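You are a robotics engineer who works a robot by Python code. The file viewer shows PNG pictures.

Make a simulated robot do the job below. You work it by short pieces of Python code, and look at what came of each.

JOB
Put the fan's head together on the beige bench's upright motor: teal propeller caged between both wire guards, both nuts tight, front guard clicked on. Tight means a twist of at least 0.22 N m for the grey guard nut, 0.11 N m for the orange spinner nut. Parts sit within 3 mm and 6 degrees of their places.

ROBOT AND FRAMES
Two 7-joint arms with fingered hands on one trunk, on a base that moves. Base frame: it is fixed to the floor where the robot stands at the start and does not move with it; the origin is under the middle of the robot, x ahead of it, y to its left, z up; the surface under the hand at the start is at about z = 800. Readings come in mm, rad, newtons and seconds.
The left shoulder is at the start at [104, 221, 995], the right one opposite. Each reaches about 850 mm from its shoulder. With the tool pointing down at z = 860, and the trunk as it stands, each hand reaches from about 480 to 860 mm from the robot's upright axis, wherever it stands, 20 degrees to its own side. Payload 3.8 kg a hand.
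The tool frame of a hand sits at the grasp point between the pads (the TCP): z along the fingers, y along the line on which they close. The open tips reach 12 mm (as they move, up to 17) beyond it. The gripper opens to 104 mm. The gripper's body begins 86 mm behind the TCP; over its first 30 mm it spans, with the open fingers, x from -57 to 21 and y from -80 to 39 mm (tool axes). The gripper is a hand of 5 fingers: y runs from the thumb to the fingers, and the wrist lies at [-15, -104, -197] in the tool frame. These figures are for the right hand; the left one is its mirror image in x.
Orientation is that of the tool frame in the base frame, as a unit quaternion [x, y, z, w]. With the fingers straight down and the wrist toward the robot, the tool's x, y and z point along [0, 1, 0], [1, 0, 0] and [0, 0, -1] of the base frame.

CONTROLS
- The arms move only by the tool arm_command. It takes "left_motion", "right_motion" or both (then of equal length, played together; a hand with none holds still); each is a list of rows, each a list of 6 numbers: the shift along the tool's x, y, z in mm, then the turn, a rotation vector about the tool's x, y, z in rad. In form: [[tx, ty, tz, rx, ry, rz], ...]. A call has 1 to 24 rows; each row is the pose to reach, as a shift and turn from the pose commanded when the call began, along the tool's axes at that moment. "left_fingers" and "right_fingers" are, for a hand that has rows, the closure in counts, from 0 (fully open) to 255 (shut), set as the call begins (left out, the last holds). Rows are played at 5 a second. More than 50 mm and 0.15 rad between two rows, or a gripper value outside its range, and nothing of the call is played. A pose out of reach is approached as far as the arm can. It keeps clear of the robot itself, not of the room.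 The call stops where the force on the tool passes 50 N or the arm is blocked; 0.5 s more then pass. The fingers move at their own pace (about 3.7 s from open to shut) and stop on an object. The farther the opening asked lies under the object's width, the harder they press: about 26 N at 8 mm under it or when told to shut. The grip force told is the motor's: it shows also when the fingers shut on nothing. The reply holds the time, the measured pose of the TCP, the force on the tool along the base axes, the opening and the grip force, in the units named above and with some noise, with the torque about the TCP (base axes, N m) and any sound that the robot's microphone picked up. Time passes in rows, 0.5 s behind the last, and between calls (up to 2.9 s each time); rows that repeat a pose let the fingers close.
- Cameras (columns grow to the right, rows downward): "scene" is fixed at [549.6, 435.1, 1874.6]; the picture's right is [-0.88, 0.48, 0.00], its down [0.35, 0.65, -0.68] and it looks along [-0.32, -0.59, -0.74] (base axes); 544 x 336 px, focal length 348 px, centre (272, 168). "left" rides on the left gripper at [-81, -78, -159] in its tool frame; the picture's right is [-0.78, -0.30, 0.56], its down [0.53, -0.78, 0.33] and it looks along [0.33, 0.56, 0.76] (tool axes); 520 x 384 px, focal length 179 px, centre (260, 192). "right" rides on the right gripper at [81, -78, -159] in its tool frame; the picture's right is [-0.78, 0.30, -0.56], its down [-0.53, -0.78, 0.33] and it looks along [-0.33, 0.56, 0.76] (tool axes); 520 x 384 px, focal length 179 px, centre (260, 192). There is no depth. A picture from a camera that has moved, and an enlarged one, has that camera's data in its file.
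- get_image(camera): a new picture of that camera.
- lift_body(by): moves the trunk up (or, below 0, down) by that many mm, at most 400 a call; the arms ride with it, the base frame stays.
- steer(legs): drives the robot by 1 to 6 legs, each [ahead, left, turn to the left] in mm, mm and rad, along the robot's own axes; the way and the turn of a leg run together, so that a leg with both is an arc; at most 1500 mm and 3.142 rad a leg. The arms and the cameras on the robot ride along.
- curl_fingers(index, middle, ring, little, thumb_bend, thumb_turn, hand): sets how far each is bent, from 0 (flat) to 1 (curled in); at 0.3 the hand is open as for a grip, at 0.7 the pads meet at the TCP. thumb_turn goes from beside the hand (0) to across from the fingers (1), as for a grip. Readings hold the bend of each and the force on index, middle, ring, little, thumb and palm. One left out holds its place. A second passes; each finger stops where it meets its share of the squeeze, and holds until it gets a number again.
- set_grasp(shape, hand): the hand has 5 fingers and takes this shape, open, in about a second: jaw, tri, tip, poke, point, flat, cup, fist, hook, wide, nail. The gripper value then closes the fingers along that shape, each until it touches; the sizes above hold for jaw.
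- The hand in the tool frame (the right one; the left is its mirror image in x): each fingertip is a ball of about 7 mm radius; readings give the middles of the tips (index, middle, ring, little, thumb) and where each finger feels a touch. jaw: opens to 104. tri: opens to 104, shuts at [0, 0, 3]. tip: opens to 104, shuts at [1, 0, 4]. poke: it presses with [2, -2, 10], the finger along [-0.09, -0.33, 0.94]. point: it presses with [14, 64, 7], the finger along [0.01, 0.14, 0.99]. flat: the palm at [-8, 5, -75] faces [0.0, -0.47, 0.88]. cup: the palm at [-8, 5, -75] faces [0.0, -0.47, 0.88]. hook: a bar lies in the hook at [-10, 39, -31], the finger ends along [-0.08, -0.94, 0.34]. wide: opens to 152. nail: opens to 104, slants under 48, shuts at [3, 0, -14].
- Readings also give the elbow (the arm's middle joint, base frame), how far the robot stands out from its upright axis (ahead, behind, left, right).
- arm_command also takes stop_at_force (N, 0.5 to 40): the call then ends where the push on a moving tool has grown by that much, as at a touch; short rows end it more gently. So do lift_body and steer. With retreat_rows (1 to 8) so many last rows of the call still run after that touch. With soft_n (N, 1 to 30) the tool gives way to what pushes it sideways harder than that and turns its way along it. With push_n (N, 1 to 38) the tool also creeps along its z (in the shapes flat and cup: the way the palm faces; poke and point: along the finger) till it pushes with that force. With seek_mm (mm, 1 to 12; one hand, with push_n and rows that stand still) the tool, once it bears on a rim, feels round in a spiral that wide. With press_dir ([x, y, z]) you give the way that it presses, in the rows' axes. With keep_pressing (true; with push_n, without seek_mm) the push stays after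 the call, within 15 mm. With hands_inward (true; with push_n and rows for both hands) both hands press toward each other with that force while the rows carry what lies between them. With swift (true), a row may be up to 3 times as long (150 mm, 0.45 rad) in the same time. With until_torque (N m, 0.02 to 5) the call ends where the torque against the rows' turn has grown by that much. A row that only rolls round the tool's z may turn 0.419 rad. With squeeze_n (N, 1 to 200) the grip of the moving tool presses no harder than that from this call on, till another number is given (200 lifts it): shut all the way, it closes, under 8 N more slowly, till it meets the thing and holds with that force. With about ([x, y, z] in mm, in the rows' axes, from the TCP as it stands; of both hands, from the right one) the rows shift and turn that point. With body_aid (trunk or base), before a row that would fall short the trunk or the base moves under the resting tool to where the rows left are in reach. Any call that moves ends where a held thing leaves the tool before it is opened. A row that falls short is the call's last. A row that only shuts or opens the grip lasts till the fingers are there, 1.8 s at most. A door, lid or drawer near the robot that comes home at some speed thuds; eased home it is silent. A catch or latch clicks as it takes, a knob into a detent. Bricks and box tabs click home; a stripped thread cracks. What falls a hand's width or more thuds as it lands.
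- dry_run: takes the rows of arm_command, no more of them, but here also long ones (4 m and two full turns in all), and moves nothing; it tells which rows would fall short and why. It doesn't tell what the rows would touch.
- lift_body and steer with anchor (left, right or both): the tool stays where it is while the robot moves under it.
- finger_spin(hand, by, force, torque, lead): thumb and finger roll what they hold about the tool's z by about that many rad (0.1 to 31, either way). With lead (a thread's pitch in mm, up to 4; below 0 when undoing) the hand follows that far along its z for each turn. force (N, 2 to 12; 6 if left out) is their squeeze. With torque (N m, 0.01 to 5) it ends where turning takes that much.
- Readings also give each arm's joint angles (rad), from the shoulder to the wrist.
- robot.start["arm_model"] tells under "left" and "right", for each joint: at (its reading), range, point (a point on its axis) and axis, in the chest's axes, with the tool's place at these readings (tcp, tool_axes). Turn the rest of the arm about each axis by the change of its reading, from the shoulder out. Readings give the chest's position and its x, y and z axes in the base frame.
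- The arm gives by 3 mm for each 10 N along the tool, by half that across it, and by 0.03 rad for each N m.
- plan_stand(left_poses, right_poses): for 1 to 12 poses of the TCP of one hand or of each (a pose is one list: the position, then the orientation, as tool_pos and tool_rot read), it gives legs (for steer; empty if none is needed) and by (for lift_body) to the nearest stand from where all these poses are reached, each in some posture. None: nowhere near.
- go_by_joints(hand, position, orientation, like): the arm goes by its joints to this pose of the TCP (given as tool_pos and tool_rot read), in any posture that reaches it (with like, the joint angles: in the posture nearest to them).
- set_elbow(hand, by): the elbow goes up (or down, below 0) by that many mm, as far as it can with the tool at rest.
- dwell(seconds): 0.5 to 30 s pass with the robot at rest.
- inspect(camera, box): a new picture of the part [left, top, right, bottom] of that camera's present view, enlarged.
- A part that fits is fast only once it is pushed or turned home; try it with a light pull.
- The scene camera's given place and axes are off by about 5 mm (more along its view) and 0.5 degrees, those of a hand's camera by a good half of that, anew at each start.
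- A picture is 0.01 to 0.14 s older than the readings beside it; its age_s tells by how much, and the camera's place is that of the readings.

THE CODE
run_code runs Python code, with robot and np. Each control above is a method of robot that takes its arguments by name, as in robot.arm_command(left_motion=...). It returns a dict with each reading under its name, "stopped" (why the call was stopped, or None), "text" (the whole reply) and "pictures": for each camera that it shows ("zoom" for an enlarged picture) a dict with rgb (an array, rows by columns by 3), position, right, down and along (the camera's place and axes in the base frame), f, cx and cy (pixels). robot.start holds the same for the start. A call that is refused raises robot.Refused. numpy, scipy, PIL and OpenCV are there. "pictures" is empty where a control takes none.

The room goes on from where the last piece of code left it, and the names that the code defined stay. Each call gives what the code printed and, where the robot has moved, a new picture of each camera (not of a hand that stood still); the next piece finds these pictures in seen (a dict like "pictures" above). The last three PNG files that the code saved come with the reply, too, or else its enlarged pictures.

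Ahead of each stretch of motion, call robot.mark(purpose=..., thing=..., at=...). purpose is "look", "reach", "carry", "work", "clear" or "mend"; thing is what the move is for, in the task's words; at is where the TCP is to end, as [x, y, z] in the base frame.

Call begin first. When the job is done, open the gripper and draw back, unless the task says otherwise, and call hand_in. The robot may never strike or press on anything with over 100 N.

Request:
begin()

```text
The code runs in /workdir/runs/start0.
t: 0.0
left_tool_pos: [490.9, -76.4, 1096.9]
left_tool_rot: [0.707, 0.707, 0.0, 0.0]
left_ft_force: [0.4, 0.6, 0.3]
left_wrist_torque: [-0.01, -0.01, 0.02]
left_finger_gap: 103.6
left_gripper_force: 0.0
left_shape: jaw
left_bend: [0.3, 0.3, 0.3, 0.3, 0.3, 0.97]
left_finger forces: [0.0, 0.0, 0.1, 0.1, 0.1, 0.1]
left_fingertips: [[-6.6, 58.1, 2.9], [10.8, 59.4, 4.0], [27.3, 59.8, 0.7], [43.1, 57.6, -18.7], [0.5, -58.9, 1.7]]
left_joint angles: [2.3, 0.07, -1.066, 1.471, 1.237, -2.011, 1.26]
left_elbow: [367.1, 215.9, 1119.0]
right_tool_pos: [379.4, -437.0, 1141.7]
right_tool_rot: [0.707, 0.707, 0.0, 0.0]
right_ft_force: [0.6, 0.1, -0.2]
right_wrist_torque: [0.0, 0.0, 0.02]
right_finger_gap: 103.7
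right_gripper_force: 0.1
right_shape: jaw
right_bend: [0.3, 0.3, 0.3, 0.3, 0.3, 0.97]
right_finger forces: [0.1, 0.1, 0.0, 0.2, 0.1, 0.0]
right_fingertips: [[6.2, 58.2, 2.6], [-10.8, 58.9, 4.0], [-28.1, 59.5, -0.3], [-43.5, 56.4, -18.8], [-0.3, -58.9, 1.9]]
right_joint angles: [0.75, 1.737, 0.614, 1.731, 1.803, -1.909, 0.271]
right_elbow: [100.6, -506.1, 1062.9]
trunk travel left (down, up): [-95.0, 361.0]
robot x, y, heading: [-0.3, -0.2, 0.002]
stands out: [567.0, 317.0, 295.0, 570.0]
chest position: [67.4, 0.1, 1007.3]
chest axes: [[0.9428, 0.0001, -0.3334], [0.0, 1.0, 0.0001], [0.3334, -0.0001, 0.9428]]
at 0 s; pictures: scene, right, left
```

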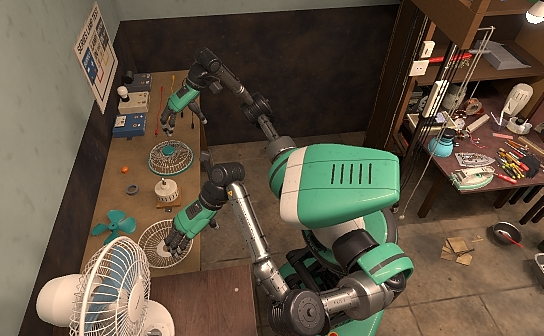

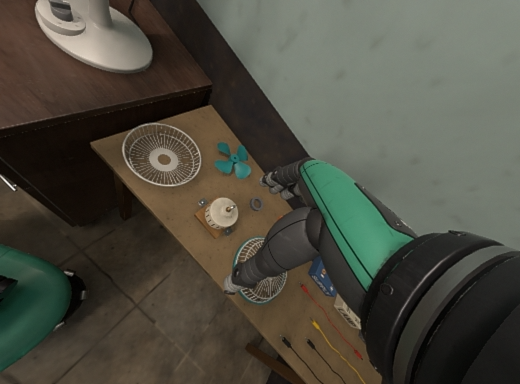

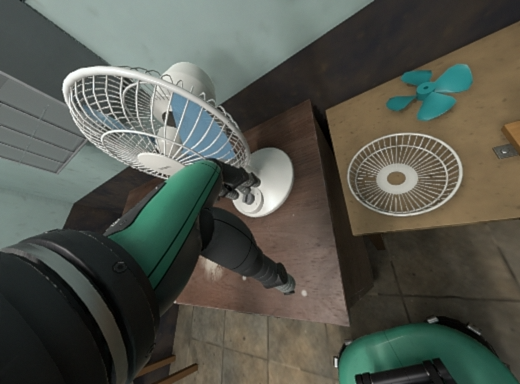

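```python
from PIL import Image
import os
print(robot.start.keys())
for k,p in robot.start['pictures'].items():
    print(k,{a:(b if a!='rgb' else b.shape) for a,b in p.items()})
print(robot.start['arm_model'])
def save(p,name,scale=1):
    im=Image.fromarray(np.asarray(p['rgb']).astype(np.uint8))
    if scale!=1: im=im.resize((int(im.width*scale),int(im.height*scale)),Image.LANCZOS)
    im.save(name)
r=robot.inspect(camera='scene',box=[80,130,220,280])
print(r['text'])
z=r['pictures']['zoom']; print({a:(b if a!='rgb' else b.shape) for a,b in z.items()})
save(z,'a.png')
r=robot.inspect(camera='right',box=[110,110,310,310])
z=r['pictures']['zoom'];save(z,'b.png')
r=robot.inspect(camera='left',box=[330,40,520,230])
z=r['pictures']['zoom'];save(z,'c.png')
```

```text
dict_keys(['stopped', 'text', 't', 'left_tool_pos', 'left_tool_rot', 'left_ft_force', 'left_wrist_torque', 'left_finger_gap', 'left_gripper_force', 'left_shape', 'left_bend', 'left_finger forces', 'left_fingertips', 'left_joint angles', 'left_elbow', 'right_tool_pos', 'right_tool_rot', 'right_ft_force', 'right_wrist_torque', 'right_finger_gap', 'right_gripper_force', 'right_shape', 'right_bend', 'right_finger forces', 'right_fingertips', 'right_joint angles', 'right_elbow', 'trunk travel left (down, up)', 'robot x, y, heading', 'stands out', 'chest position', 'chest axes', 'pictures', 'arm_model'])
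scene {'position': array([ 549.6,  435.1, 1874.6]), 'right': array([-0.877 ,  0.4805,  0.    ]), 'down': array([ 0.3543,  0.6466, -0.6756]), 'along': array([-0.3246, -0.5925, -0.7373]), 'f': 348.3, 'cx': 272.0, 'cy': 168.0, 'age_s': 0.043, 'rgb': (336, 544, 3)}
right {'position': array([ 300. , -356.4, 1300. ]), 'right': array([ 0.2975, -0.7766,  0.5553]), 'down': array([-0.7767, -0.5351, -0.3323]), 'along': array([ 0.5551, -0.3324, -0.7624]), 'f': 178.6, 'cx': 260.0, 'cy': 192.0, 'age_s': 0.033, 'rgb': (384, 520, 3)}
left {'position': array([ 413.3, -157.7, 1257.8]), 'right': array([-0.2943, -0.7759, -0.5579]), 'down': array([-0.7776,  0.5338, -0.3322]), 'along': array([ 0.5555,  0.3361, -0.7606]), 'f': 178.6, 'cx': 260.0, 'cy': 192.0, 'age_s': 0.049, 'rgb': (384, 520, 3)}
{'left': {'at': [2.30017, 0.07069, -1.06587, 1.47079, 1.23726, -2.0101, 1.25943], 'range': [[-1.15192, 2.96706], [-0.40143, 2.56563], [-2.56563, 2.56563], [0.03491, 2.51327], [-2.86234, 2.86234], [-2.00713, 2.00713], [-3.00197, 3.00197]], 'point': [[39.6, 152.2, 0.2], [39.6, 221.2, 0.1], [104.8, 227.4, 58.4], [248.6, 216.0, 206.2], [250.2, 130.3, 273.5], [205.4, -61.9, 377.5], [251.2, -61.9, 347.1]], 'axis': [[0.0, -1.0, 0.0001], [-0.6667, 0.0001, 0.7454], [-0.7435, -0.0706, -0.665], [0.6089, -0.4827, -0.6295], [0.2009, 0.8615, -0.4663], [-0.5258, -0.3068, -0.7934], [-0.8335, -0.0002, 0.5525]], 'slides': [False, False, False, False, False, False, False], 'tcp': [369.6, -76.8, 226.4], 'tool_axes': [[-0.0004, 1.0, -0.0002], [0.9429, 0.0004, 0.3332], [0.3332, 0.0, -0.9429]]}, 'right': {'at': [0.75032, 1.73713, 0.61488, 1.73102, 1.8031, -1.90991, 0.27018], 'range': [[-1.15192, 2.96706], [-0.40143, 2.56563], [-2.56563, 2.56563], [0.03491, 2.51327], [-2.86234, 2.86234], [-2.00713, 2.00713], [-3.00197, 3.00197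]], 'point': [[39.6, -151.9, 0.2], [39.6, -221.0, 0.2], [29.7, -307.4, 10.8], [12.8, -506.1, 64.4], [34.1, -508.0, 171.3], [84.2, -451.9, 381.3], [130.0, -451.9, 350.9]], 'axis': [[0.0, -1.0, 0.0001], [-0.7312, -0.0001, -0.6821], [-0.113, -0.9862, 0.1212], [-0.9713, 0.1353, 0.1956], [0.2246, 0.2517, 0.9414], [0.1476, -0.9637, 0.2225], [0.8336, 0.0002, -0.5523]], 'slides': [False, False, False, False, False, False, False], 'tcp': [248.4, -436.9, 230.1], 'tool_axes': [[-0.0002, 1.0, 0.0], [0.9428, 0.0002, 0.3334], [0.3334, 0.0001, -0.9428]]}}
2.24 times; it has an f, cx and cy of its own
{'position': array([ 549.6,  435.1, 1874.6]), 'right': array([-0.877 ,  0.4805,  0.    ]), 'down': array([ 0.3543,  0.6466, -0.6756]), 'along': array([-0.3246, -0.5925, -0.7373]), 'f': 780.1, 'cx': 545.3, 'cy': 85.1, 'age_s': 0.043, 'rgb': (336, 544, 3)}
at 0 s; pictures: a.png, b.png, c.png
```

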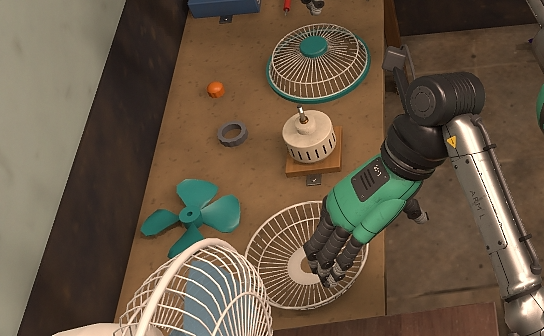

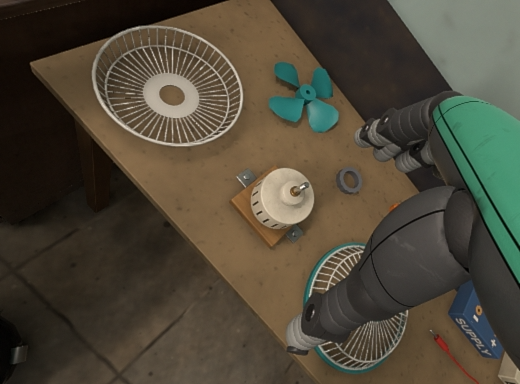

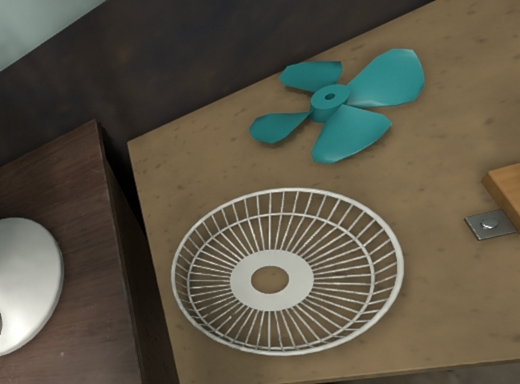

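```python
Z={}
def zoom(cam,cx,cy,w,name=None,scale=2):
    W,H=(544,336) if cam=='scene' else (520,384)
    h=w*H/W
    box=[cx-w/2,cy-h/2,cx+w/2,cy+h/2]
    r=robot.inspect(camera=cam,box=[float(b) for b in box])
    z=r['pictures']['zoom']
    if name:
        Z[name]=z; save(z,name+'.png',scale)
    return z
zoom('scene',165,190,70,'s_motor')
zoom('right',220,212,70,'r_motor')
zoom('scene',128,180,70,'s_nuts')
```

```text
at 0 s; pictures: s_motor.png, r_motor.png, s_nuts.png
```

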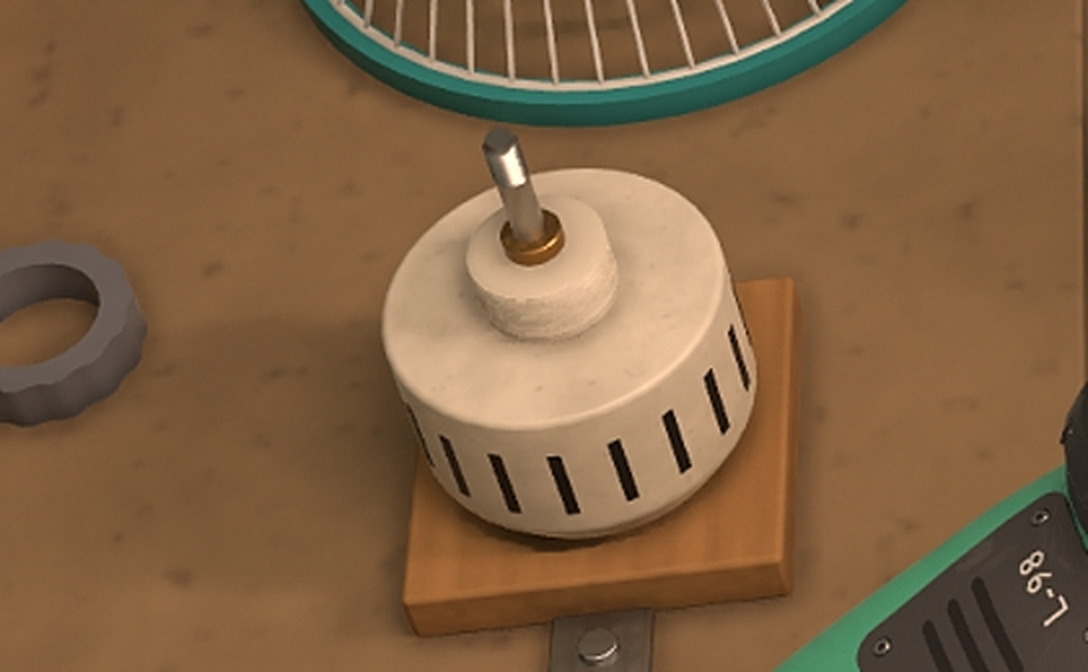

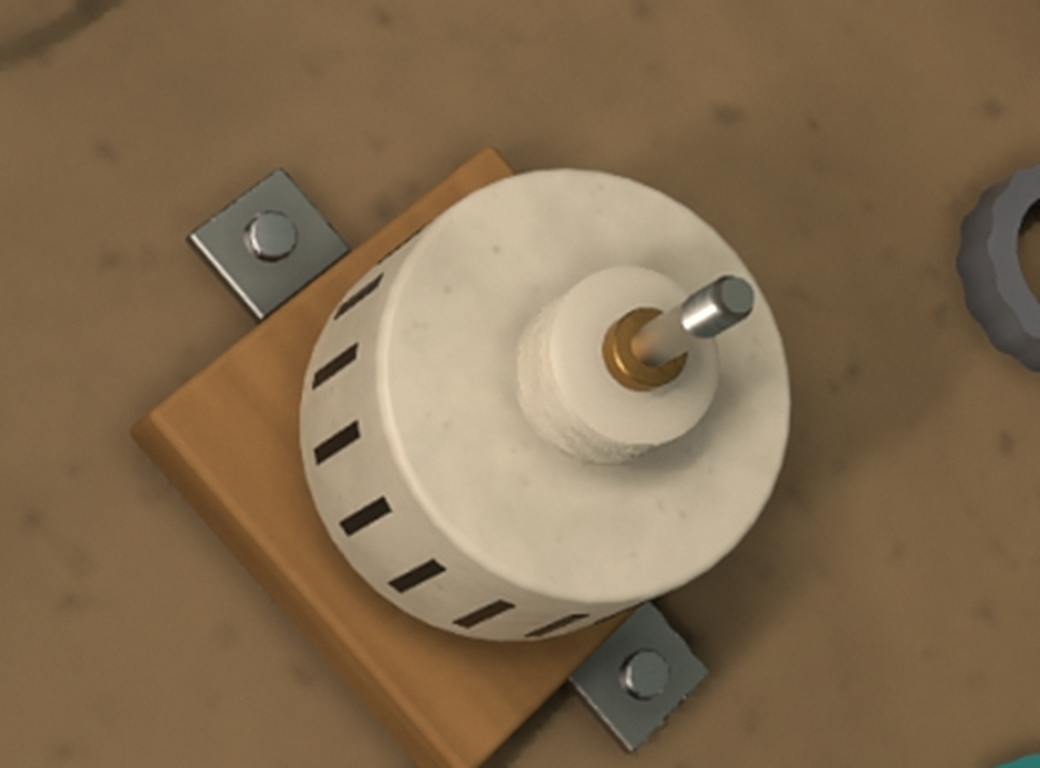

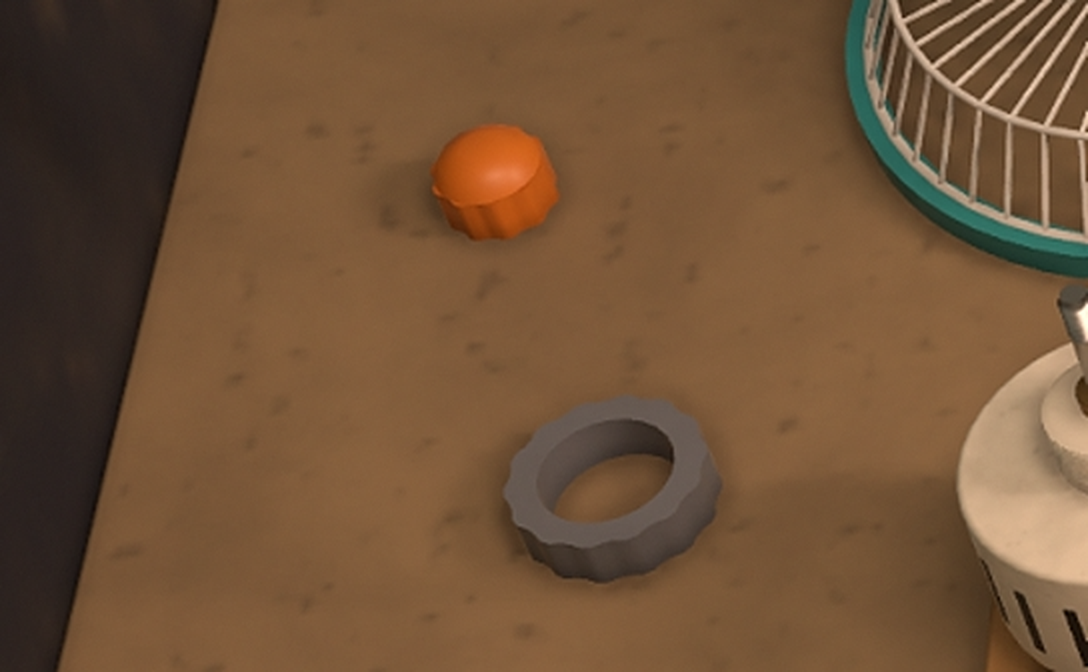

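```python
zoom('scene',171,158,80,'s_front')
zoom('left',430,90,110,'l_prop')
zoom('scene',95,55,180,'s_poster')
```

```text
Traceback (most recent call last):
  File "code3", line 4, in <module>
    zoom('scene',95,55,180,'s_poster')
    ~~~~^^^^^^^^^^^^^^^^^^^^^^^^^^^^^^
  File "code2", line 7, in zoom
    r=robot.inspect(camera=cam,box=[float(b) for b in box])
Refused: -0.588235294117645 is not a number from 0 to 336
at 0 s; pictures: s_front.png, l_prop.png
```

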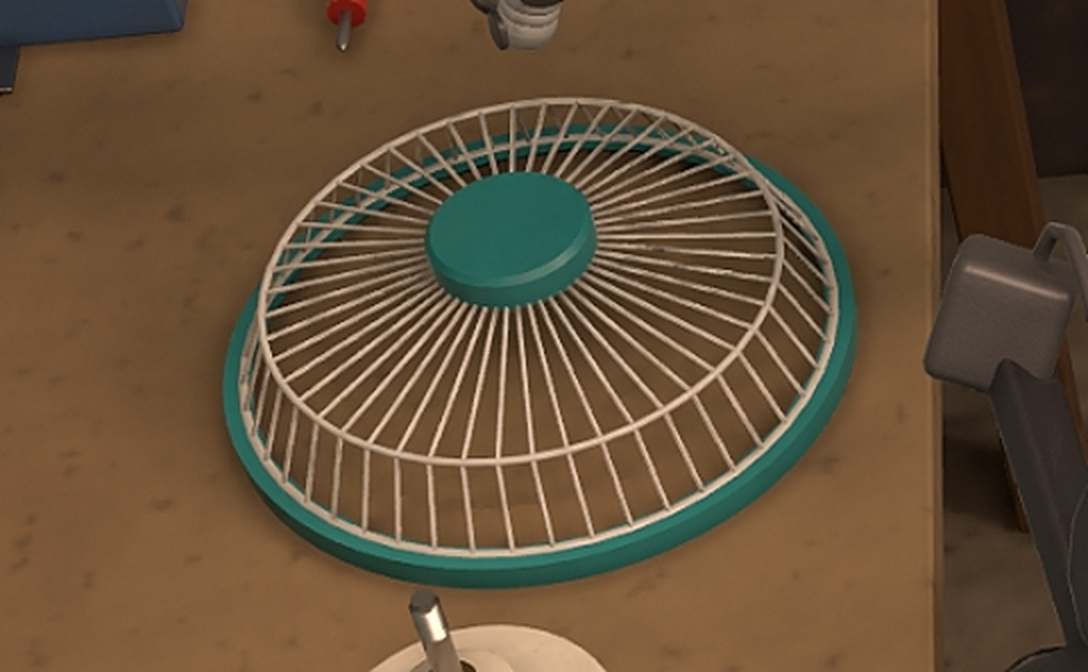

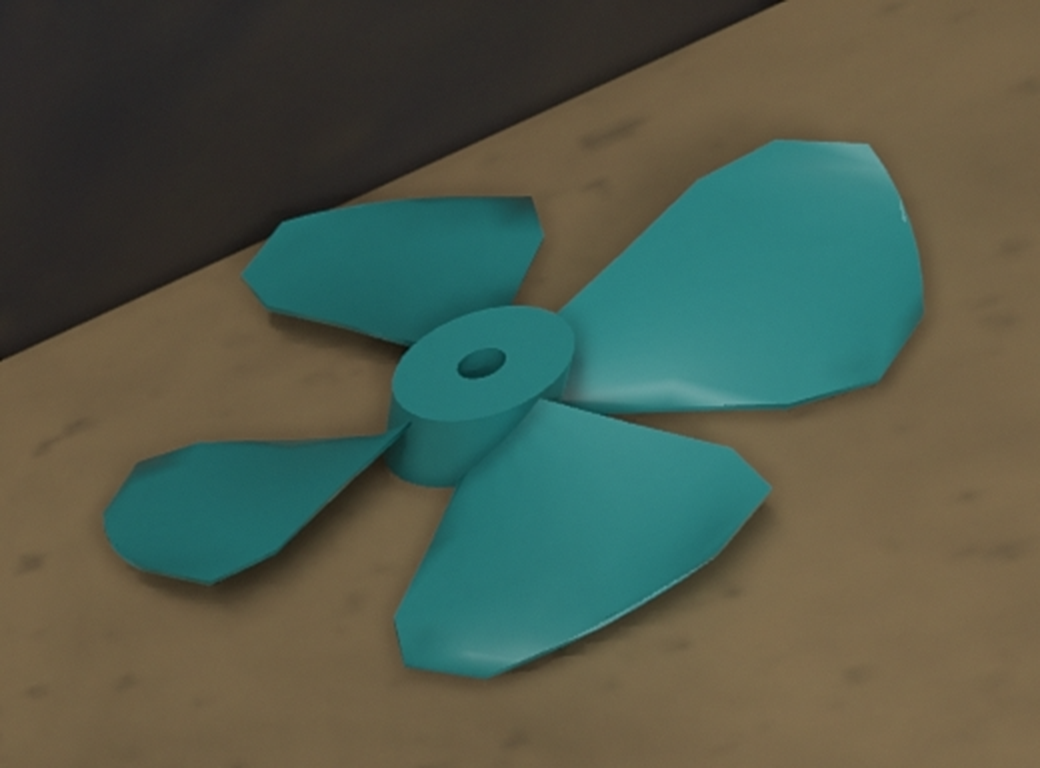

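```python
zoom('right',162,155,110,'r_rear')
zoom('left',405,175,140,'l_rear')
zoom('right',234,161,70,'r_prop')
```

```text
at 0 s; pictures: r_rear.png, l_rear.png, r_prop.png
```

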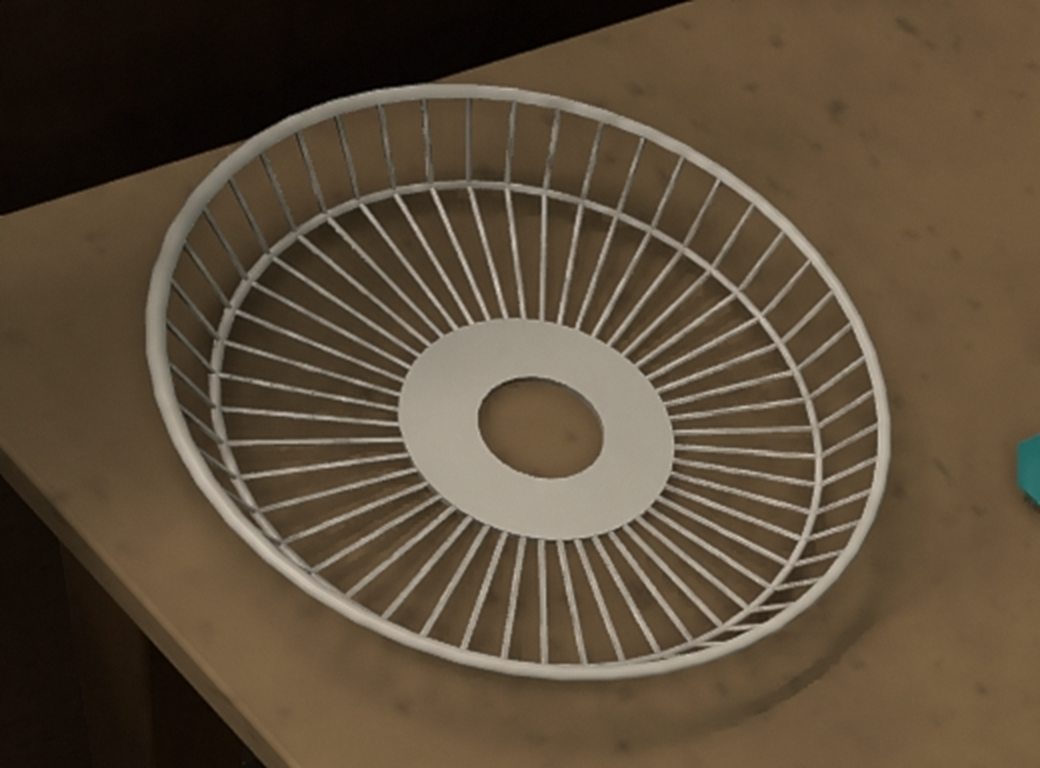

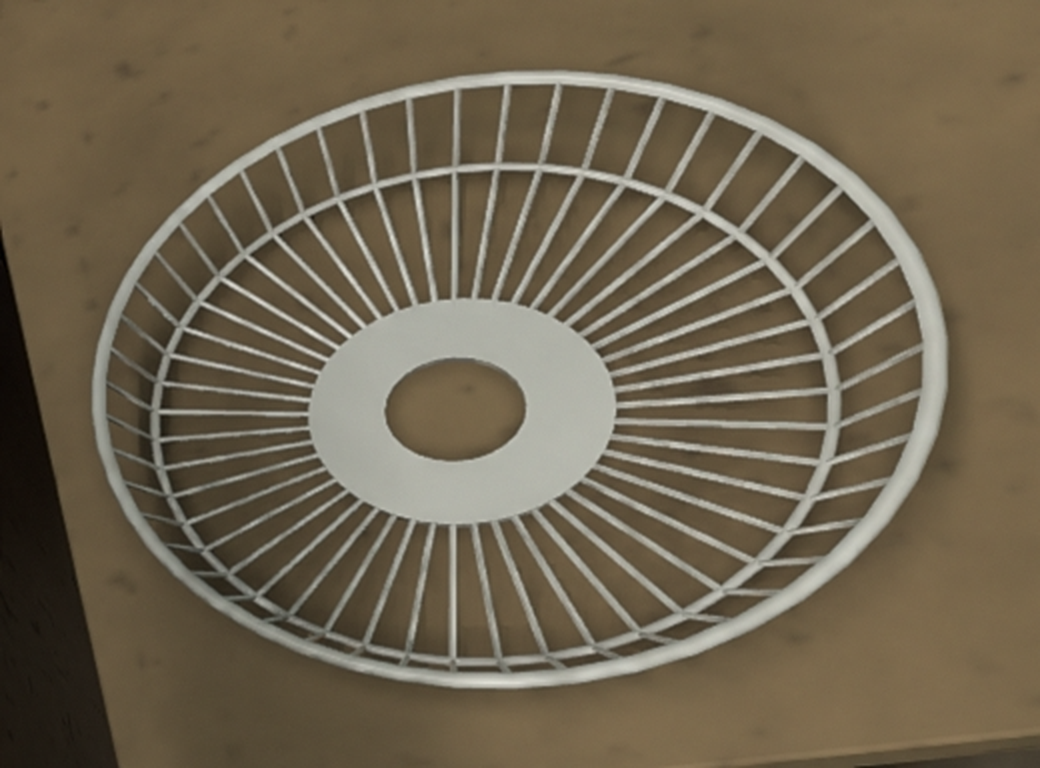

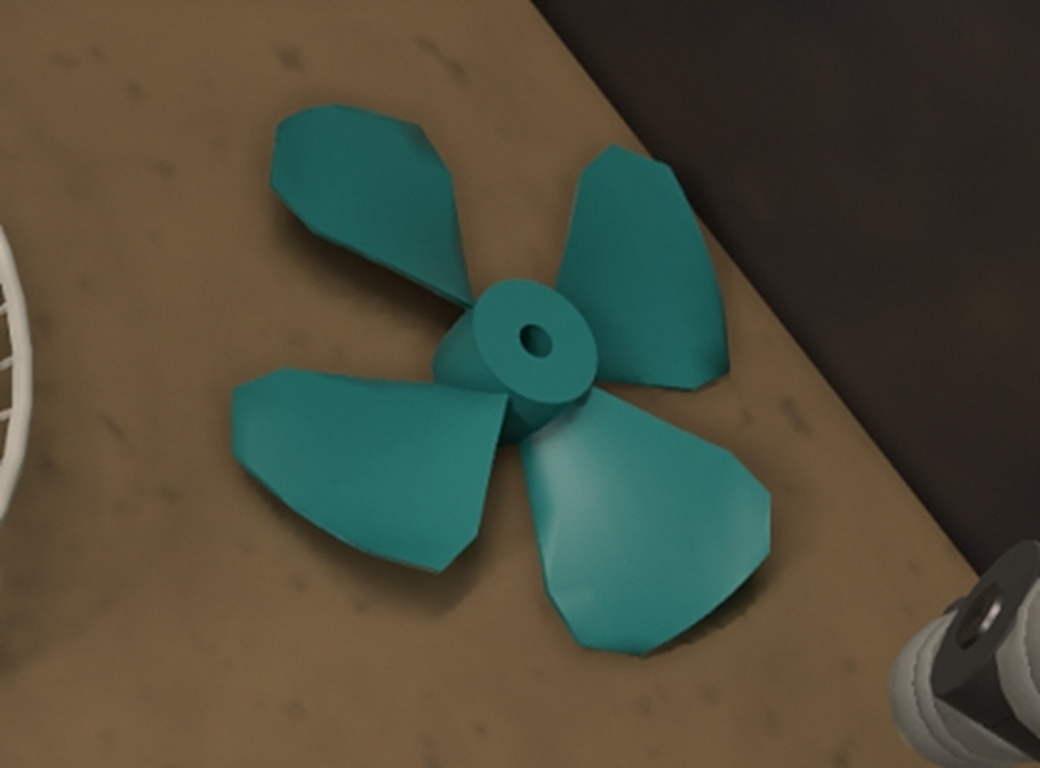

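```python
zoom('scene',95,60,180,'s_poster')
zoom('scene',140,235,130,'s_rear')
zoom('right',250,215,90,'r_nuts')
```

```text
at 0 s; pictures: s_poster.png, s_rear.png, r_nuts.png
```

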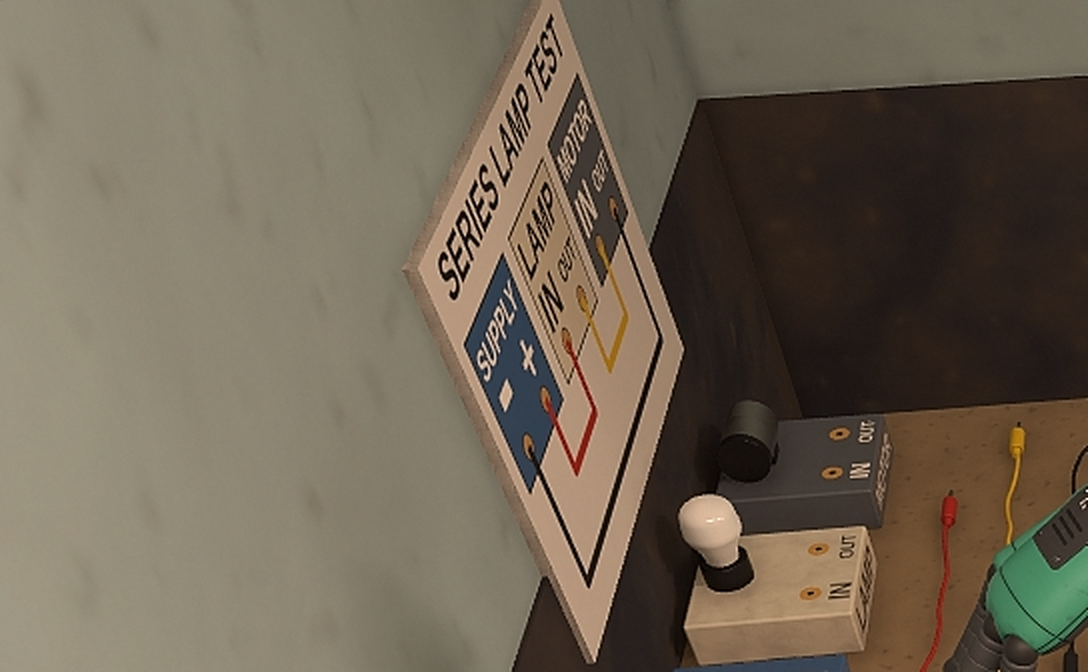

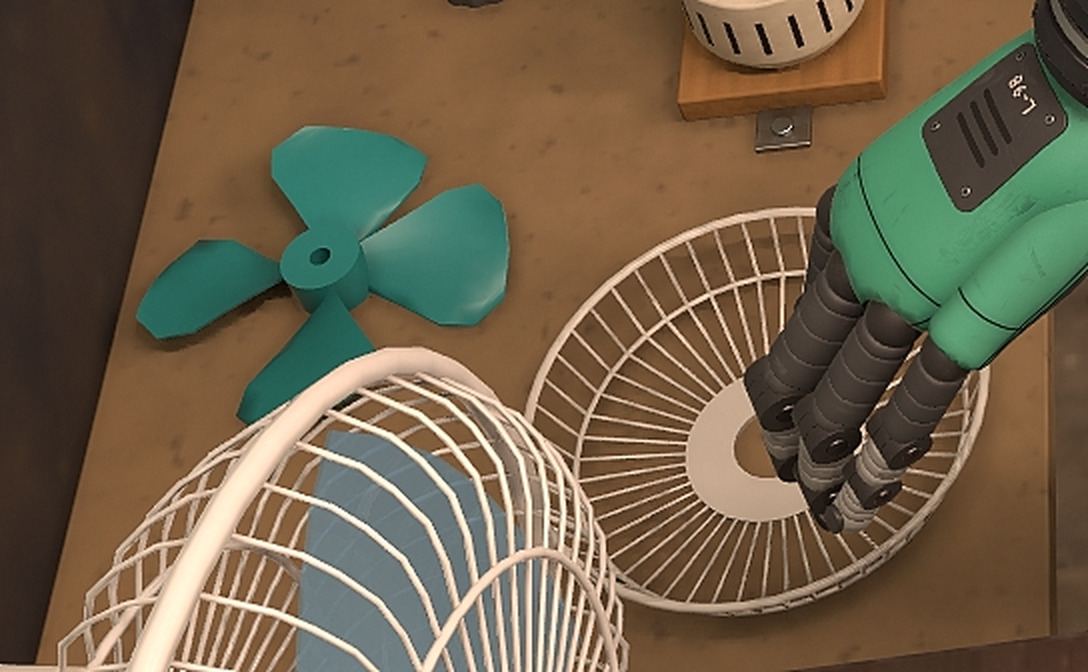

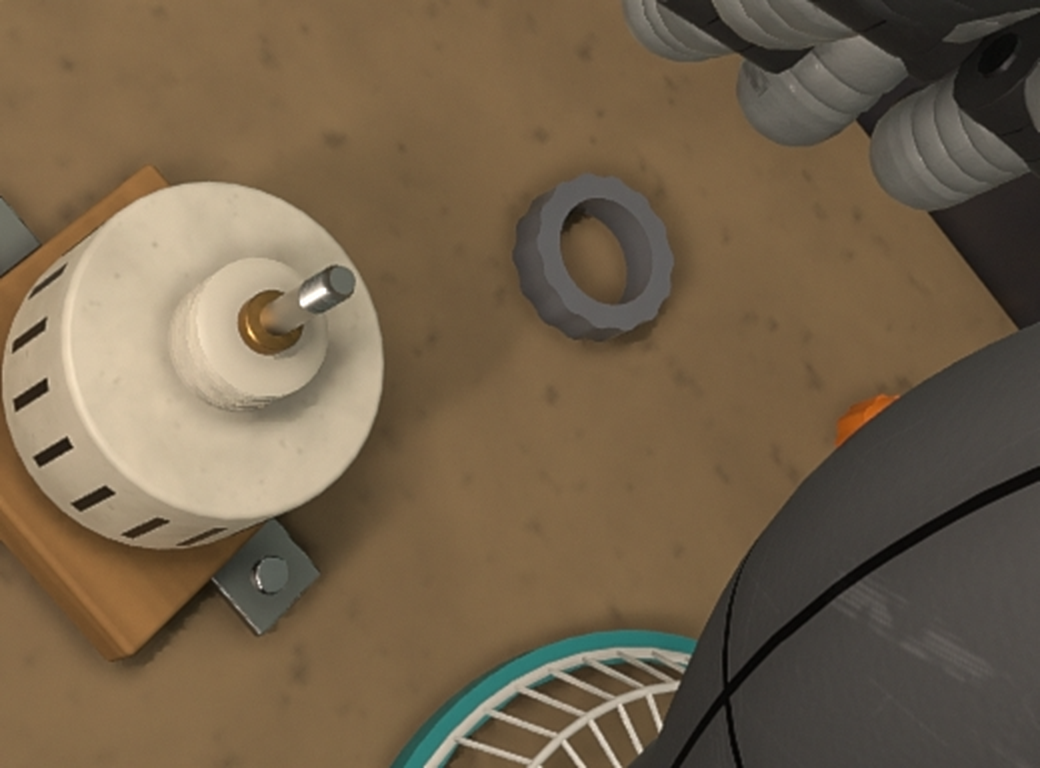

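```python
from scipy.optimize import least_squares
from scipy.spatial.transform import Rotation as Rot
import cv2
np.set_printoptions(precision=2,suppress=True,linewidth=160)
def ray(p,u,v,s=2):
    if isinstance(p,str): p=Z[p]
    u=u/s; v=v/s
    d=np.array(p['along'])+np.array(p['right'])*(u-p['cx'])/p['f']+np.array(p['down'])*(v-p['cy'])/p['f']
    return np.array(p['position'],float),d/np.linalg.norm(d)
def tri(*obs):
    A=np.zeros((3,3));b=np.zeros(3);rs=[ray(*o) for o in obs]
    for o,d in rs:
        M=np.eye(3)-np.outer(d,d);A+=M;b+=M@o
    x=np.linalg.solve(A,b)
    return x,[round(float(np.linalg.norm(np.cross(x-o,d))),1) for o,d in rs]
def onz(p,u,v,z,s=2):
    o,d=ray(p,u,v,s);return o+d*(z-o[2])/d[2]
def proj(p,X,s=2):
    if isinstance(p,str): p=Z[p]
    X=np.atleast_2d(X)-np.array(p['position'])
    a=X@np.array(p['along'])
    return np.stack([(X@np.array(p['right']))/a*p['f']+p['cx'],(X@np.array(p['down']))/a*p['f']+p['cy']],-1)*s
print('shaft top',tri(('s_motor',499,141),('r_motor',736,296)))
print('bolt',tri(('s_motor',597,646),('r_motor',273,234)))
print('prop top',tri(('s_rear',320,256),('r_prop',535,340),('l_prop',481,363)))
print('prop top',tri(('r_prop',535,340),('l_prop',481,363)))
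print('rear hole',tri(('r_rear',540,427),('l_rear',455,410)))
print('nut top',tri(('s_nuts',606,470),('r_nuts',605,252)))
print('wood corner',tri(('s_motor',405,600),('r_motor',492,149)))
print('wood corner',tri(('s_motor',789,565),('r_motor',146,421)))
```

```text
shaft top (array([ 498.91, -473.44,  925.06]), [4.2, 4.2])
bolt (array([ 518.94, -418.42,  807.5 ]), [4.3, 4.3])
prop top (array([ 711.37, -435.91,  821.18]), [4.8, 5.0, 2.7])
prop top (array([ 701.08, -430.57,  831.  ]), [1.5, 1.5])
rear hole (array([ 559.55, -269.22,  818.47]), [1.2, 1.2])
nut top (array([ 613.39, -580.3 ,  811.79]), [5.5, 5.5])
wood corner (array([ 555.6 , -446.83,  815.39]), [4.5, 4.5])
wood corner (array([ 471.41, -414.41,  814.69]), [3.6, 3.6])
at 0 s; pictures: none, as the robot has not moved
```

```python
def circ(c,r,n=200):
    t=np.linspace(0,2*np.pi,n,endpoint=False)
    return np.stack([c[0]+r*np.cos(t),c[1]+r*np.sin(t),np.full(n,c[2])],-1)
def fitc(obs,z=None,z0=820,s=2):
    # obs: list of (pic,[(u,v),...])
    def res(x):
        zz=z if z is not None else x[3]
        out=[]
        for p,pts in obs:
            for u,v in pts:
                X=onz(p,u,v,zz,s); out.append(np.hypot(X[0]-x[0],X[1]-x[1])-x[2])
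        return out
    P=np.array([onz(p,u,v,z or z0,s) for p,pts in obs for u,v in pts])
    c=P.mean(0); x0=[c[0],c[1],np.linalg.norm(P-c,axis=1).mean()]+([] if z is not None else [z0])
    r=least_squares(res,x0); return r.x,round(float(np.sqrt(np.mean(r.fun**2))),2)
rimR=('r_rear',[(450,91),(300,124),(190,212),(155,320),(200,475),(300,578),(450,653),(590,674),(750,634),(850,552),(883,425),(840,292),(720,174),(600,115)])
rimL=('l_rear',[(540,77),(400,94),(240,166),(130,282),(99,400),(140,520),(280,635),(500,682),(700,640),(850,550),(935,370),(880,215),(760,125)])
print('rim',fitc([rimR,rimL]))
midR=('r_rear',[(470,184),(330,214),(230,305),(214,400),(255,510),(820,455),(790,370),(710,268),(580,200)])
midL=('l_rear',[(500,167),(340,198),(200,298),(155,412),(205,550),(452,662),(683,613),(815,497),(835,392),(795,287),(665,195)])
print('mid',fitc([midR,midL]))
plR=('r_rear',[(520,318),(399,410),(565,540),(674,445),(440,497),(630,358)])
plL=('l_rear',[(470,298),(309,412),(452,524),(616,405),(350,491),(575,331)])
print('plate',fitc([plR,plL]))
hR=('r_rear',[(478,420),(533,377),(604,433),(548,478)]);hL=('l_rear',[(385,411),(460,358),(526,406),(452,461)])
print('hole',fitc([hR,hL]))
for zz in (800,810):
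  print(zz)
  S=robot.start['pictures']
  print('bench front edge',onz(S['scene'],200,268,zz,1),onz(S['scene'],199,140,zz,1),onz(S['right'],90,143,zz,1),onz(S['right'],230,300,zz,1),onz(S['left'],352,234,zz,1),onz(S['left'],519,217,zz,1))
  print('back edge',onz(S['right'],212,105,zz,1),onz(S['left'],326,110,zz,1),onz(S['left'],519,22,zz,1))
print('motor top',fitc([('r_motor',[(565,169),(790,400),(600,601),(388,380),(450,535),(720,245)])],z=868))
print('boss top',fitc([('r_motor',[(630,267),(718,370),(645,446),(551,350)])],z=886))
print('nut out',fitc([('s_nuts',[(503,492),(640,397),(709,445),(580,546),(540,425),(675,510)])],z=812))
print('nut in',fitc([('s_nuts',[(538,485),(625,418),(674,455),(590,522)])],z=812))
print('orange',fitc([('s_nuts',[(431,182),(470,207),(545,150),(520,190),(500,126)])],z=816))
print('front rim',fitc([('s_front',[(520,589),(223,400),(858,320),(330,548),(740,512)])],z=798))
print('front cap',fitc([('s_front',[(430,240),(530,172),(590,212),(490,280)])],z=845))
print('prop hub',fitc([('l_prop',[(392,388),(520,306),(574,340),(445,421)]),('r_prop',[(473,322),(518,280),(597,358),(552,403)])]))
```

```text
rim (array([ 560.34, -269.63,   87.19,  849.19]), 1.05)
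mid (array([ 559.5 , -268.98,   75.01,  824.51]), 1.03)
plate (array([ 559.74, -269.77,   35.02,  817.99]), 0.95)
hole (array([ 560.38, -269.58,   16.05,  817.39]), 0.87)
800
bench front edge [ 501.61 -148.99  800.  ] [ 283.27 -737.36  800.  ] [ 502.13 -125.69  800.  ] [ 316.78 -605.08  800.  ] [ 503.16 -132.52  800.  ] [ 418.93 -360.06  800.  ]
back edge [ 869.17 -265.05  800.  ] [ 865.21 -267.73  800.  ] [ 730.64 -631.47  800.  ]
810
bench front edge [ 502.06 -143.55  810.  ] [ 285.75 -726.45  810.  ] [ 498.08 -130.3   810.  ] [ 316.44 -600.11  810.  ] [ 501.2  -133.07  810.  ] [ 418.81 -355.64  810.  ]
back edge [ 857.79 -266.88  810.  ] [ 855.33 -265.33  810.  ] [ 723.71 -621.13  810.  ]
motor top (array([ 495.34, -470.58,   38.99]), 0.7)
boss top (array([ 495.34, -470.35,   15.87]), 0.16)
nut out (array([ 616.66, -586.76,   24.79]), 0.46)
nut in (array([ 616.47, -586.7 ,   16.74]), 0.16)
orange (array([ 618.7 , -702.15,   14.45]), 0.26)
front rim (array([ 430.79, -682.33,   98.01]), 1.31)
front cap (array([ 428.7 , -692.48,   24.09]), 0.24)
prop hub (array([ 700.08, -430.7 ,   15.65,  831.69]), 1.1)
at 0 s; pictures: none, as the robot has not moved
```

```python
AM=robot.start['arm_model']
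def fk_chest(hand,q):
    m=AM[hand];R=np.eye(3);t=np.zeros(3);pts=[]
    for i in range(7):
        a=np.array(m['axis'][i]);a=a/np.linalg.norm(a);p=np.array(m['point'][i])
        pts.append(R@p+t)
        Ri=cv2.Rodrigues(a*(q[i]-m['at'][i]))[0]
        t=R@(p-Ri@p)+t;R=R@Ri
    return R@np.array(m['tcp'])+t,R@np.array(m['tool_axes']).T,np.array(pts)
st=robot.start
CP=np.array(st['chest position']);CR=np.array(st['chest axes']).T
for h in('left','right'):
    p,R,pts=fk_chest(h,st[h+'_joint angles']);print(CR@p+CP,'\n',CR@R,'\n',pts@CR.T+CP)
PSI=np.radians(-21.3)
def Rz(a): return Rot.from_rotvec([0,0,a]).as_matrix()
R0=np.array([[0,1,0],[1,0,0],[0,0,-1.]]).T
def Rtool(yaw,pitch=0):
    # yaw: heading of tool y (deg, base); pitch>0: fingers point forward
    return Rz(np.radians(yaw))@Rot.from_rotvec([0,-np.radians(pitch),0]).as_matrix()@R0
def ik(hand,p,R,cp,cr,q0=None,tries=6):
    pc=cr.T@(np.array(p)-cp);Rc=cr.T@R
    rg=np.array(AM[hand]['range']);mid=rg.mean(1);hw=(rg[:,1]-rg[:,0])/2
    def res(q):
        pp,RR,_=fk_chest(hand,q)
        return np.r_[(pp-pc),200*Rot.from_matrix(RR@Rc.T).as_rotvec(),2*((q-mid)/hw)**4]
    best=None;rs=np.random.RandomState(0)
    for k in range(tries):
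        qq=np.array(q0 if q0 is not None else AM[hand]['at'])+(rs.randn(7)*0.5 if k else 0)
        qq=np.clip(qq,rg[:,0]+.01,rg[:,1]-.01)
        r=least_squares(res,qq,bounds=(rg[:,0],rg[:,1]),max_nfev=80)
        if best is None or r.cost<best.cost-1e-3: best=r
    q=best.x
    return q,float(np.linalg.norm(best.fun[:6])),float(np.min(hw-abs(q-mid)))
def chest_at(x,y,h,dz=0): return Rz(h)@CP+np.array([x,y,dz]),Rz(h)@CR
def B(a,l,z=0): return Rz(PSI)@np.array([a,l,z])
M=np.array([495.3,-470.5]);G=np.array([560,-269.5])
def u(yaw): return np.array([np.cos(np.radians(yaw)),np.sin(np.radians(yaw))])
import time
t0=time.time()
for a0,l0,dz in[(20,-259,0),(60,-259,0),(60,-259,120)]:
    b=B(a0,l0);cp,cr=chest_at(b[0],b[1],PSI,dz);print(a0,l0,dz)
    gy=-21.3-50
    for nm,h,p,R in[('gpick','left',[*(G-82*u(gy)),835],Rtool(gy,28)),('gplace','left',[*(M-82*u(gy)),890],Rtool(gy,28)),('gover','left',[*(M-82*u(gy)),975],Rtool(gy,28)),
      ('ppick','left',[700,-431,828],Rtool(-45)),('pplace','left',[*M,960],Rtool(-60)),
      ('npick','right',[612,-580,820],Rtool(0)),('nplace','right',[*M,880],Rtool(10)),('nover','right',[*M,960],Rtool(10)),
      ('opick','right',[615,-695,820],Rtool(-10)),('fpick','right',[428,-680,850],Rtool(-10)),('fover','right',[*M,1010],Rtool(10))]:
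        q,e,mg=ik(h,p,R,cp,cr,tries=2);print('  ',nm,q,round(e,1),round(mg,2))
print(time.time()-t0)
```

```text
[ 491.14  -76.79 1097.31] 
 [[-0.  1. -0.]
 [ 1.  0.  0.]
 [ 0. -0. -1.]] 
 [[ 104.8   152.3   994.3 ]
 [ 104.77  221.3   994.21]
 [ 185.69  227.44 1027.43]
 [ 370.55  215.9  1118.79]
 [ 394.43  130.15 1181.66]
 [ 386.73  -62.11 1294.54]
 [ 419.77  -62.06 1250.61]]
[ 378.65 -436.79 1141.12] 
 [[ 0.  1. -0.]
 [ 1. -0.  0.]
 [ 0. -0. -1.]] 
 [[ 104.8  -151.8   994.27]
 [ 104.8  -220.9   994.26]
 [  99.01 -307.3  1007.54]
 [ 101.   -506.02 1063.65]
 [ 156.83 -507.95 1157.27]
 [ 274.3  -451.91 1338.43]
 [ 307.33 -451.89 1294.49]]
20 -259 0
   gpick [ 0.38  0.93  0.25  1.97  1.71 -1.12 -0.67] 0.0 0.55
   gplace [ 1.29  1.01 -0.82  2.15  1.26 -0.78  0.15] 0.0 0.36
   gover [ 1.5   0.95 -0.77  2.09  1.39 -0.96  0.19] 0.0 0.42
   ppick [ 1.82  0.29 -1.2   0.76  1.25 -1.09  0.02] 0.0 0.69
   pplace [ 2.09  0.5  -1.34  1.54  1.48 -1.29  0.4 ] 0.0 0.71
   npick [-1.15  2.57  1.47  1.34  1.32 -0.8   0.53] 44.1 0.0
   nplace [-1.04  2.57  1.56  1.7   1.37 -1.1   0.66] 5.0 0.0
   nover [-0.87  2.57  1.57  1.64  1.54 -1.14  0.6 ] 13.0 0.0
   opick [ 1.81  0.32 -1.19  0.71  1.14 -1.09  0.17] 0.0 0.68
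   fpick [-0.55  2.19  0.88  1.83  1.51 -0.85  0.7 ] 0.0 0.37
   fover [-0.78  2.57  1.57  1.6   1.63 -1.17  0.55] 20.9 0.0
60 -259 0
   gpick [ 1.98  1.74 -1.74  2.1   2.4  -0.61 -1.02] 0.0 0.41
   gplace [ 1.27  1.12 -0.82  2.3   1.22 -0.75  0.27] 0.0 0.21
   gover [ 1.56  1.08 -0.83  2.24  1.42 -0.9   0.29] 0.0 0.27
   ppick [ 1.78  0.47 -1.23  1.11  1.21 -1.13  0.21] 0.0 0.87
   pplace [ 2.11  0.58 -1.35  1.72  1.48 -1.31  0.51] 0.0 0.7
   npick [-1.15  2.57  1.5   1.41  1.3  -0.91  0.58] 21.7 0.0
   nplace [-0.8   2.55  1.32  1.84  1.47 -0.99  0.79] 0.0 0.02
   nover [-0.77  2.57  1.5   1.74  1.59 -1.17  0.69] 0.2 0.0
   opick [-1.15  2.57  1.5   1.14  1.37 -0.95  0.45] 6.5 0.0
   fpick [-0.43  2.1   0.81  2.    1.45 -0.87  0.78] 0.0 0.46
   fover [-0.73  2.57  1.57  1.68  1.65 -1.23  0.63] 7.3 0.0
60 -259 120
   gpick [ 0.29  1.68 -0.49  1.98  0.    0.41  1.23] 0.0 0.53
   gplace [ 0.9   1.08 -0.82  2.25  0.96 -0.55  0.18] 0.0 0.27
   gover [ 1.14  1.12 -0.8   2.3   1.14 -0.7   0.25] 0.0 0.21
   ppick [ 1.53  0.43 -1.15  1.07  1.04 -0.98  0.17] 0.0 0.83
   pplace [ 1.85  0.63 -1.38  1.84  1.23 -1.18  0.57] 0.0 0.67
   npick [ 1.31  0.29 -0.85  1.21  0.67 -1.15  0.27] 0.0 0.69
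   nplace [-1.    2.57  1.21  1.87  1.15 -0.85  0.96] 0.1 0.0
   nover [-0.85  2.55  1.27  1.86  1.38 -0.93  0.85] 0.0 0.01
   opick [ 1.5   0.45 -1.09  1.02  0.91 -0.99  0.33] 0.0 0.86
   fpick [ 1.38  1.13 -1.17  1.99  0.93 -1.07  0.72] 0.0 0.52
   fover [-0.78  2.55  1.33  1.83  1.49 -1.    0.78] 0.0 0.01
3.585824966430664
at 0 s; pictures: none, as the robot has not moved
```

```python
def tiles(cam,region,w):
    W,H=(544,336) if cam=='scene' else (520,384)
    h=w*H/W;l,t,r,b=region;out=[]
    nx=max(1,int(np.ceil((r-l)/w)));ny=max(1,int(np.ceil((b-t)/h)))
    for cx in np.linspace(l+w/2,r-w/2,nx):
        for cy in np.linspace(t+h/2,b-h/2,ny):
            out.append(zoom(cam,float(np.clip(cx,w/2,W-w/2)),float(np.clip(cy,h/2+1e-3,H-h/2-1e-3)),w))
    return out
def zoomat(cam,X,w,name=None,scale=2):
    p=robot.get_image(camera=cam)['pictures'][cam]
    W,H=(544,336) if cam=='scene' else (520,384);h=w*H/W
    c=proj(p,X,1)[0]
    return zoom(cam,float(np.clip(c[0],w/2,W-w/2)),float(np.clip(c[1],h/2+1e-3,H-h/2-1e-3)),w,name,scale)
V={}
V['r0']=('right',tiles('right',[88,100,350,384],104))
V['l0']=('left',tiles('left',[325,20,520,236],104))
V['s0']=('scene',tiles('scene',[80,100,205,272],90))
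def ortho(tl,z,res=1.0,ar=(500,910),lr=(-640,90),fix=None):
    A,L=np.meshgrid(np.arange(ar[1],ar[0],-res),np.arange(lr[1],lr[0],-res),indexing='ij')
    X=np.stack([A,L,np.full(A.shape,z)],-1).reshape(-1,3)@Rz(PSI).T
    out=np.zeros(A.shape+(3,),np.float32);wt=np.zeros(A.shape,np.float32)
    for p in tl:
        if fix: p=fix(p)
        uv=proj(p,X,1).reshape(A.shape+(2,)).astype(np.float32)-0.5
        H,W=p['rgb'].shape[:2]
        m=np.clip(np.minimum(np.minimum(uv[...,0],W-1-uv[...,0]),np.minimum(uv[...,1],H-1-uv[...,1])),0,20)
        m*=(((X-p['position'])@p['along']).reshape(A.shape)>0)
        im=cv2.remap(np.asarray(p['rgb']).astype(np.float32),uv[...,0],uv[...,1],cv2.INTER_LINEAR)
        out+=im*m[...,None];wt+=m
    return (out/np.maximum(wt,1e-6)[...,None]).astype(np.uint8)
for k in V: Image.fromarray(ortho(V[k][1],810,0.7)).save('o_'+k+'.png')
print([ (p['position'],p['along'],p['f'],p['cx'],p['cy']) for p in V['r0'][1][:3]])
```

```text
[(array([ 300. , -356.4, 1300. ]), array([ 0.56, -0.33, -0.76]), 892.8, 860.0, 460.0), (array([ 300. , -356.4, 1300. ]), array([ 0.56, -0.33, -0.76]), 892.8, 860.0, 114.5), (array([ 300. , -356.4, 1300. ]), array([ 0.56, -0.33, -0.76]), 892.8, 860.0, -230.5)]
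at 0 s; pictures: o_r0.png, o_l0.png, o_s0.png
```

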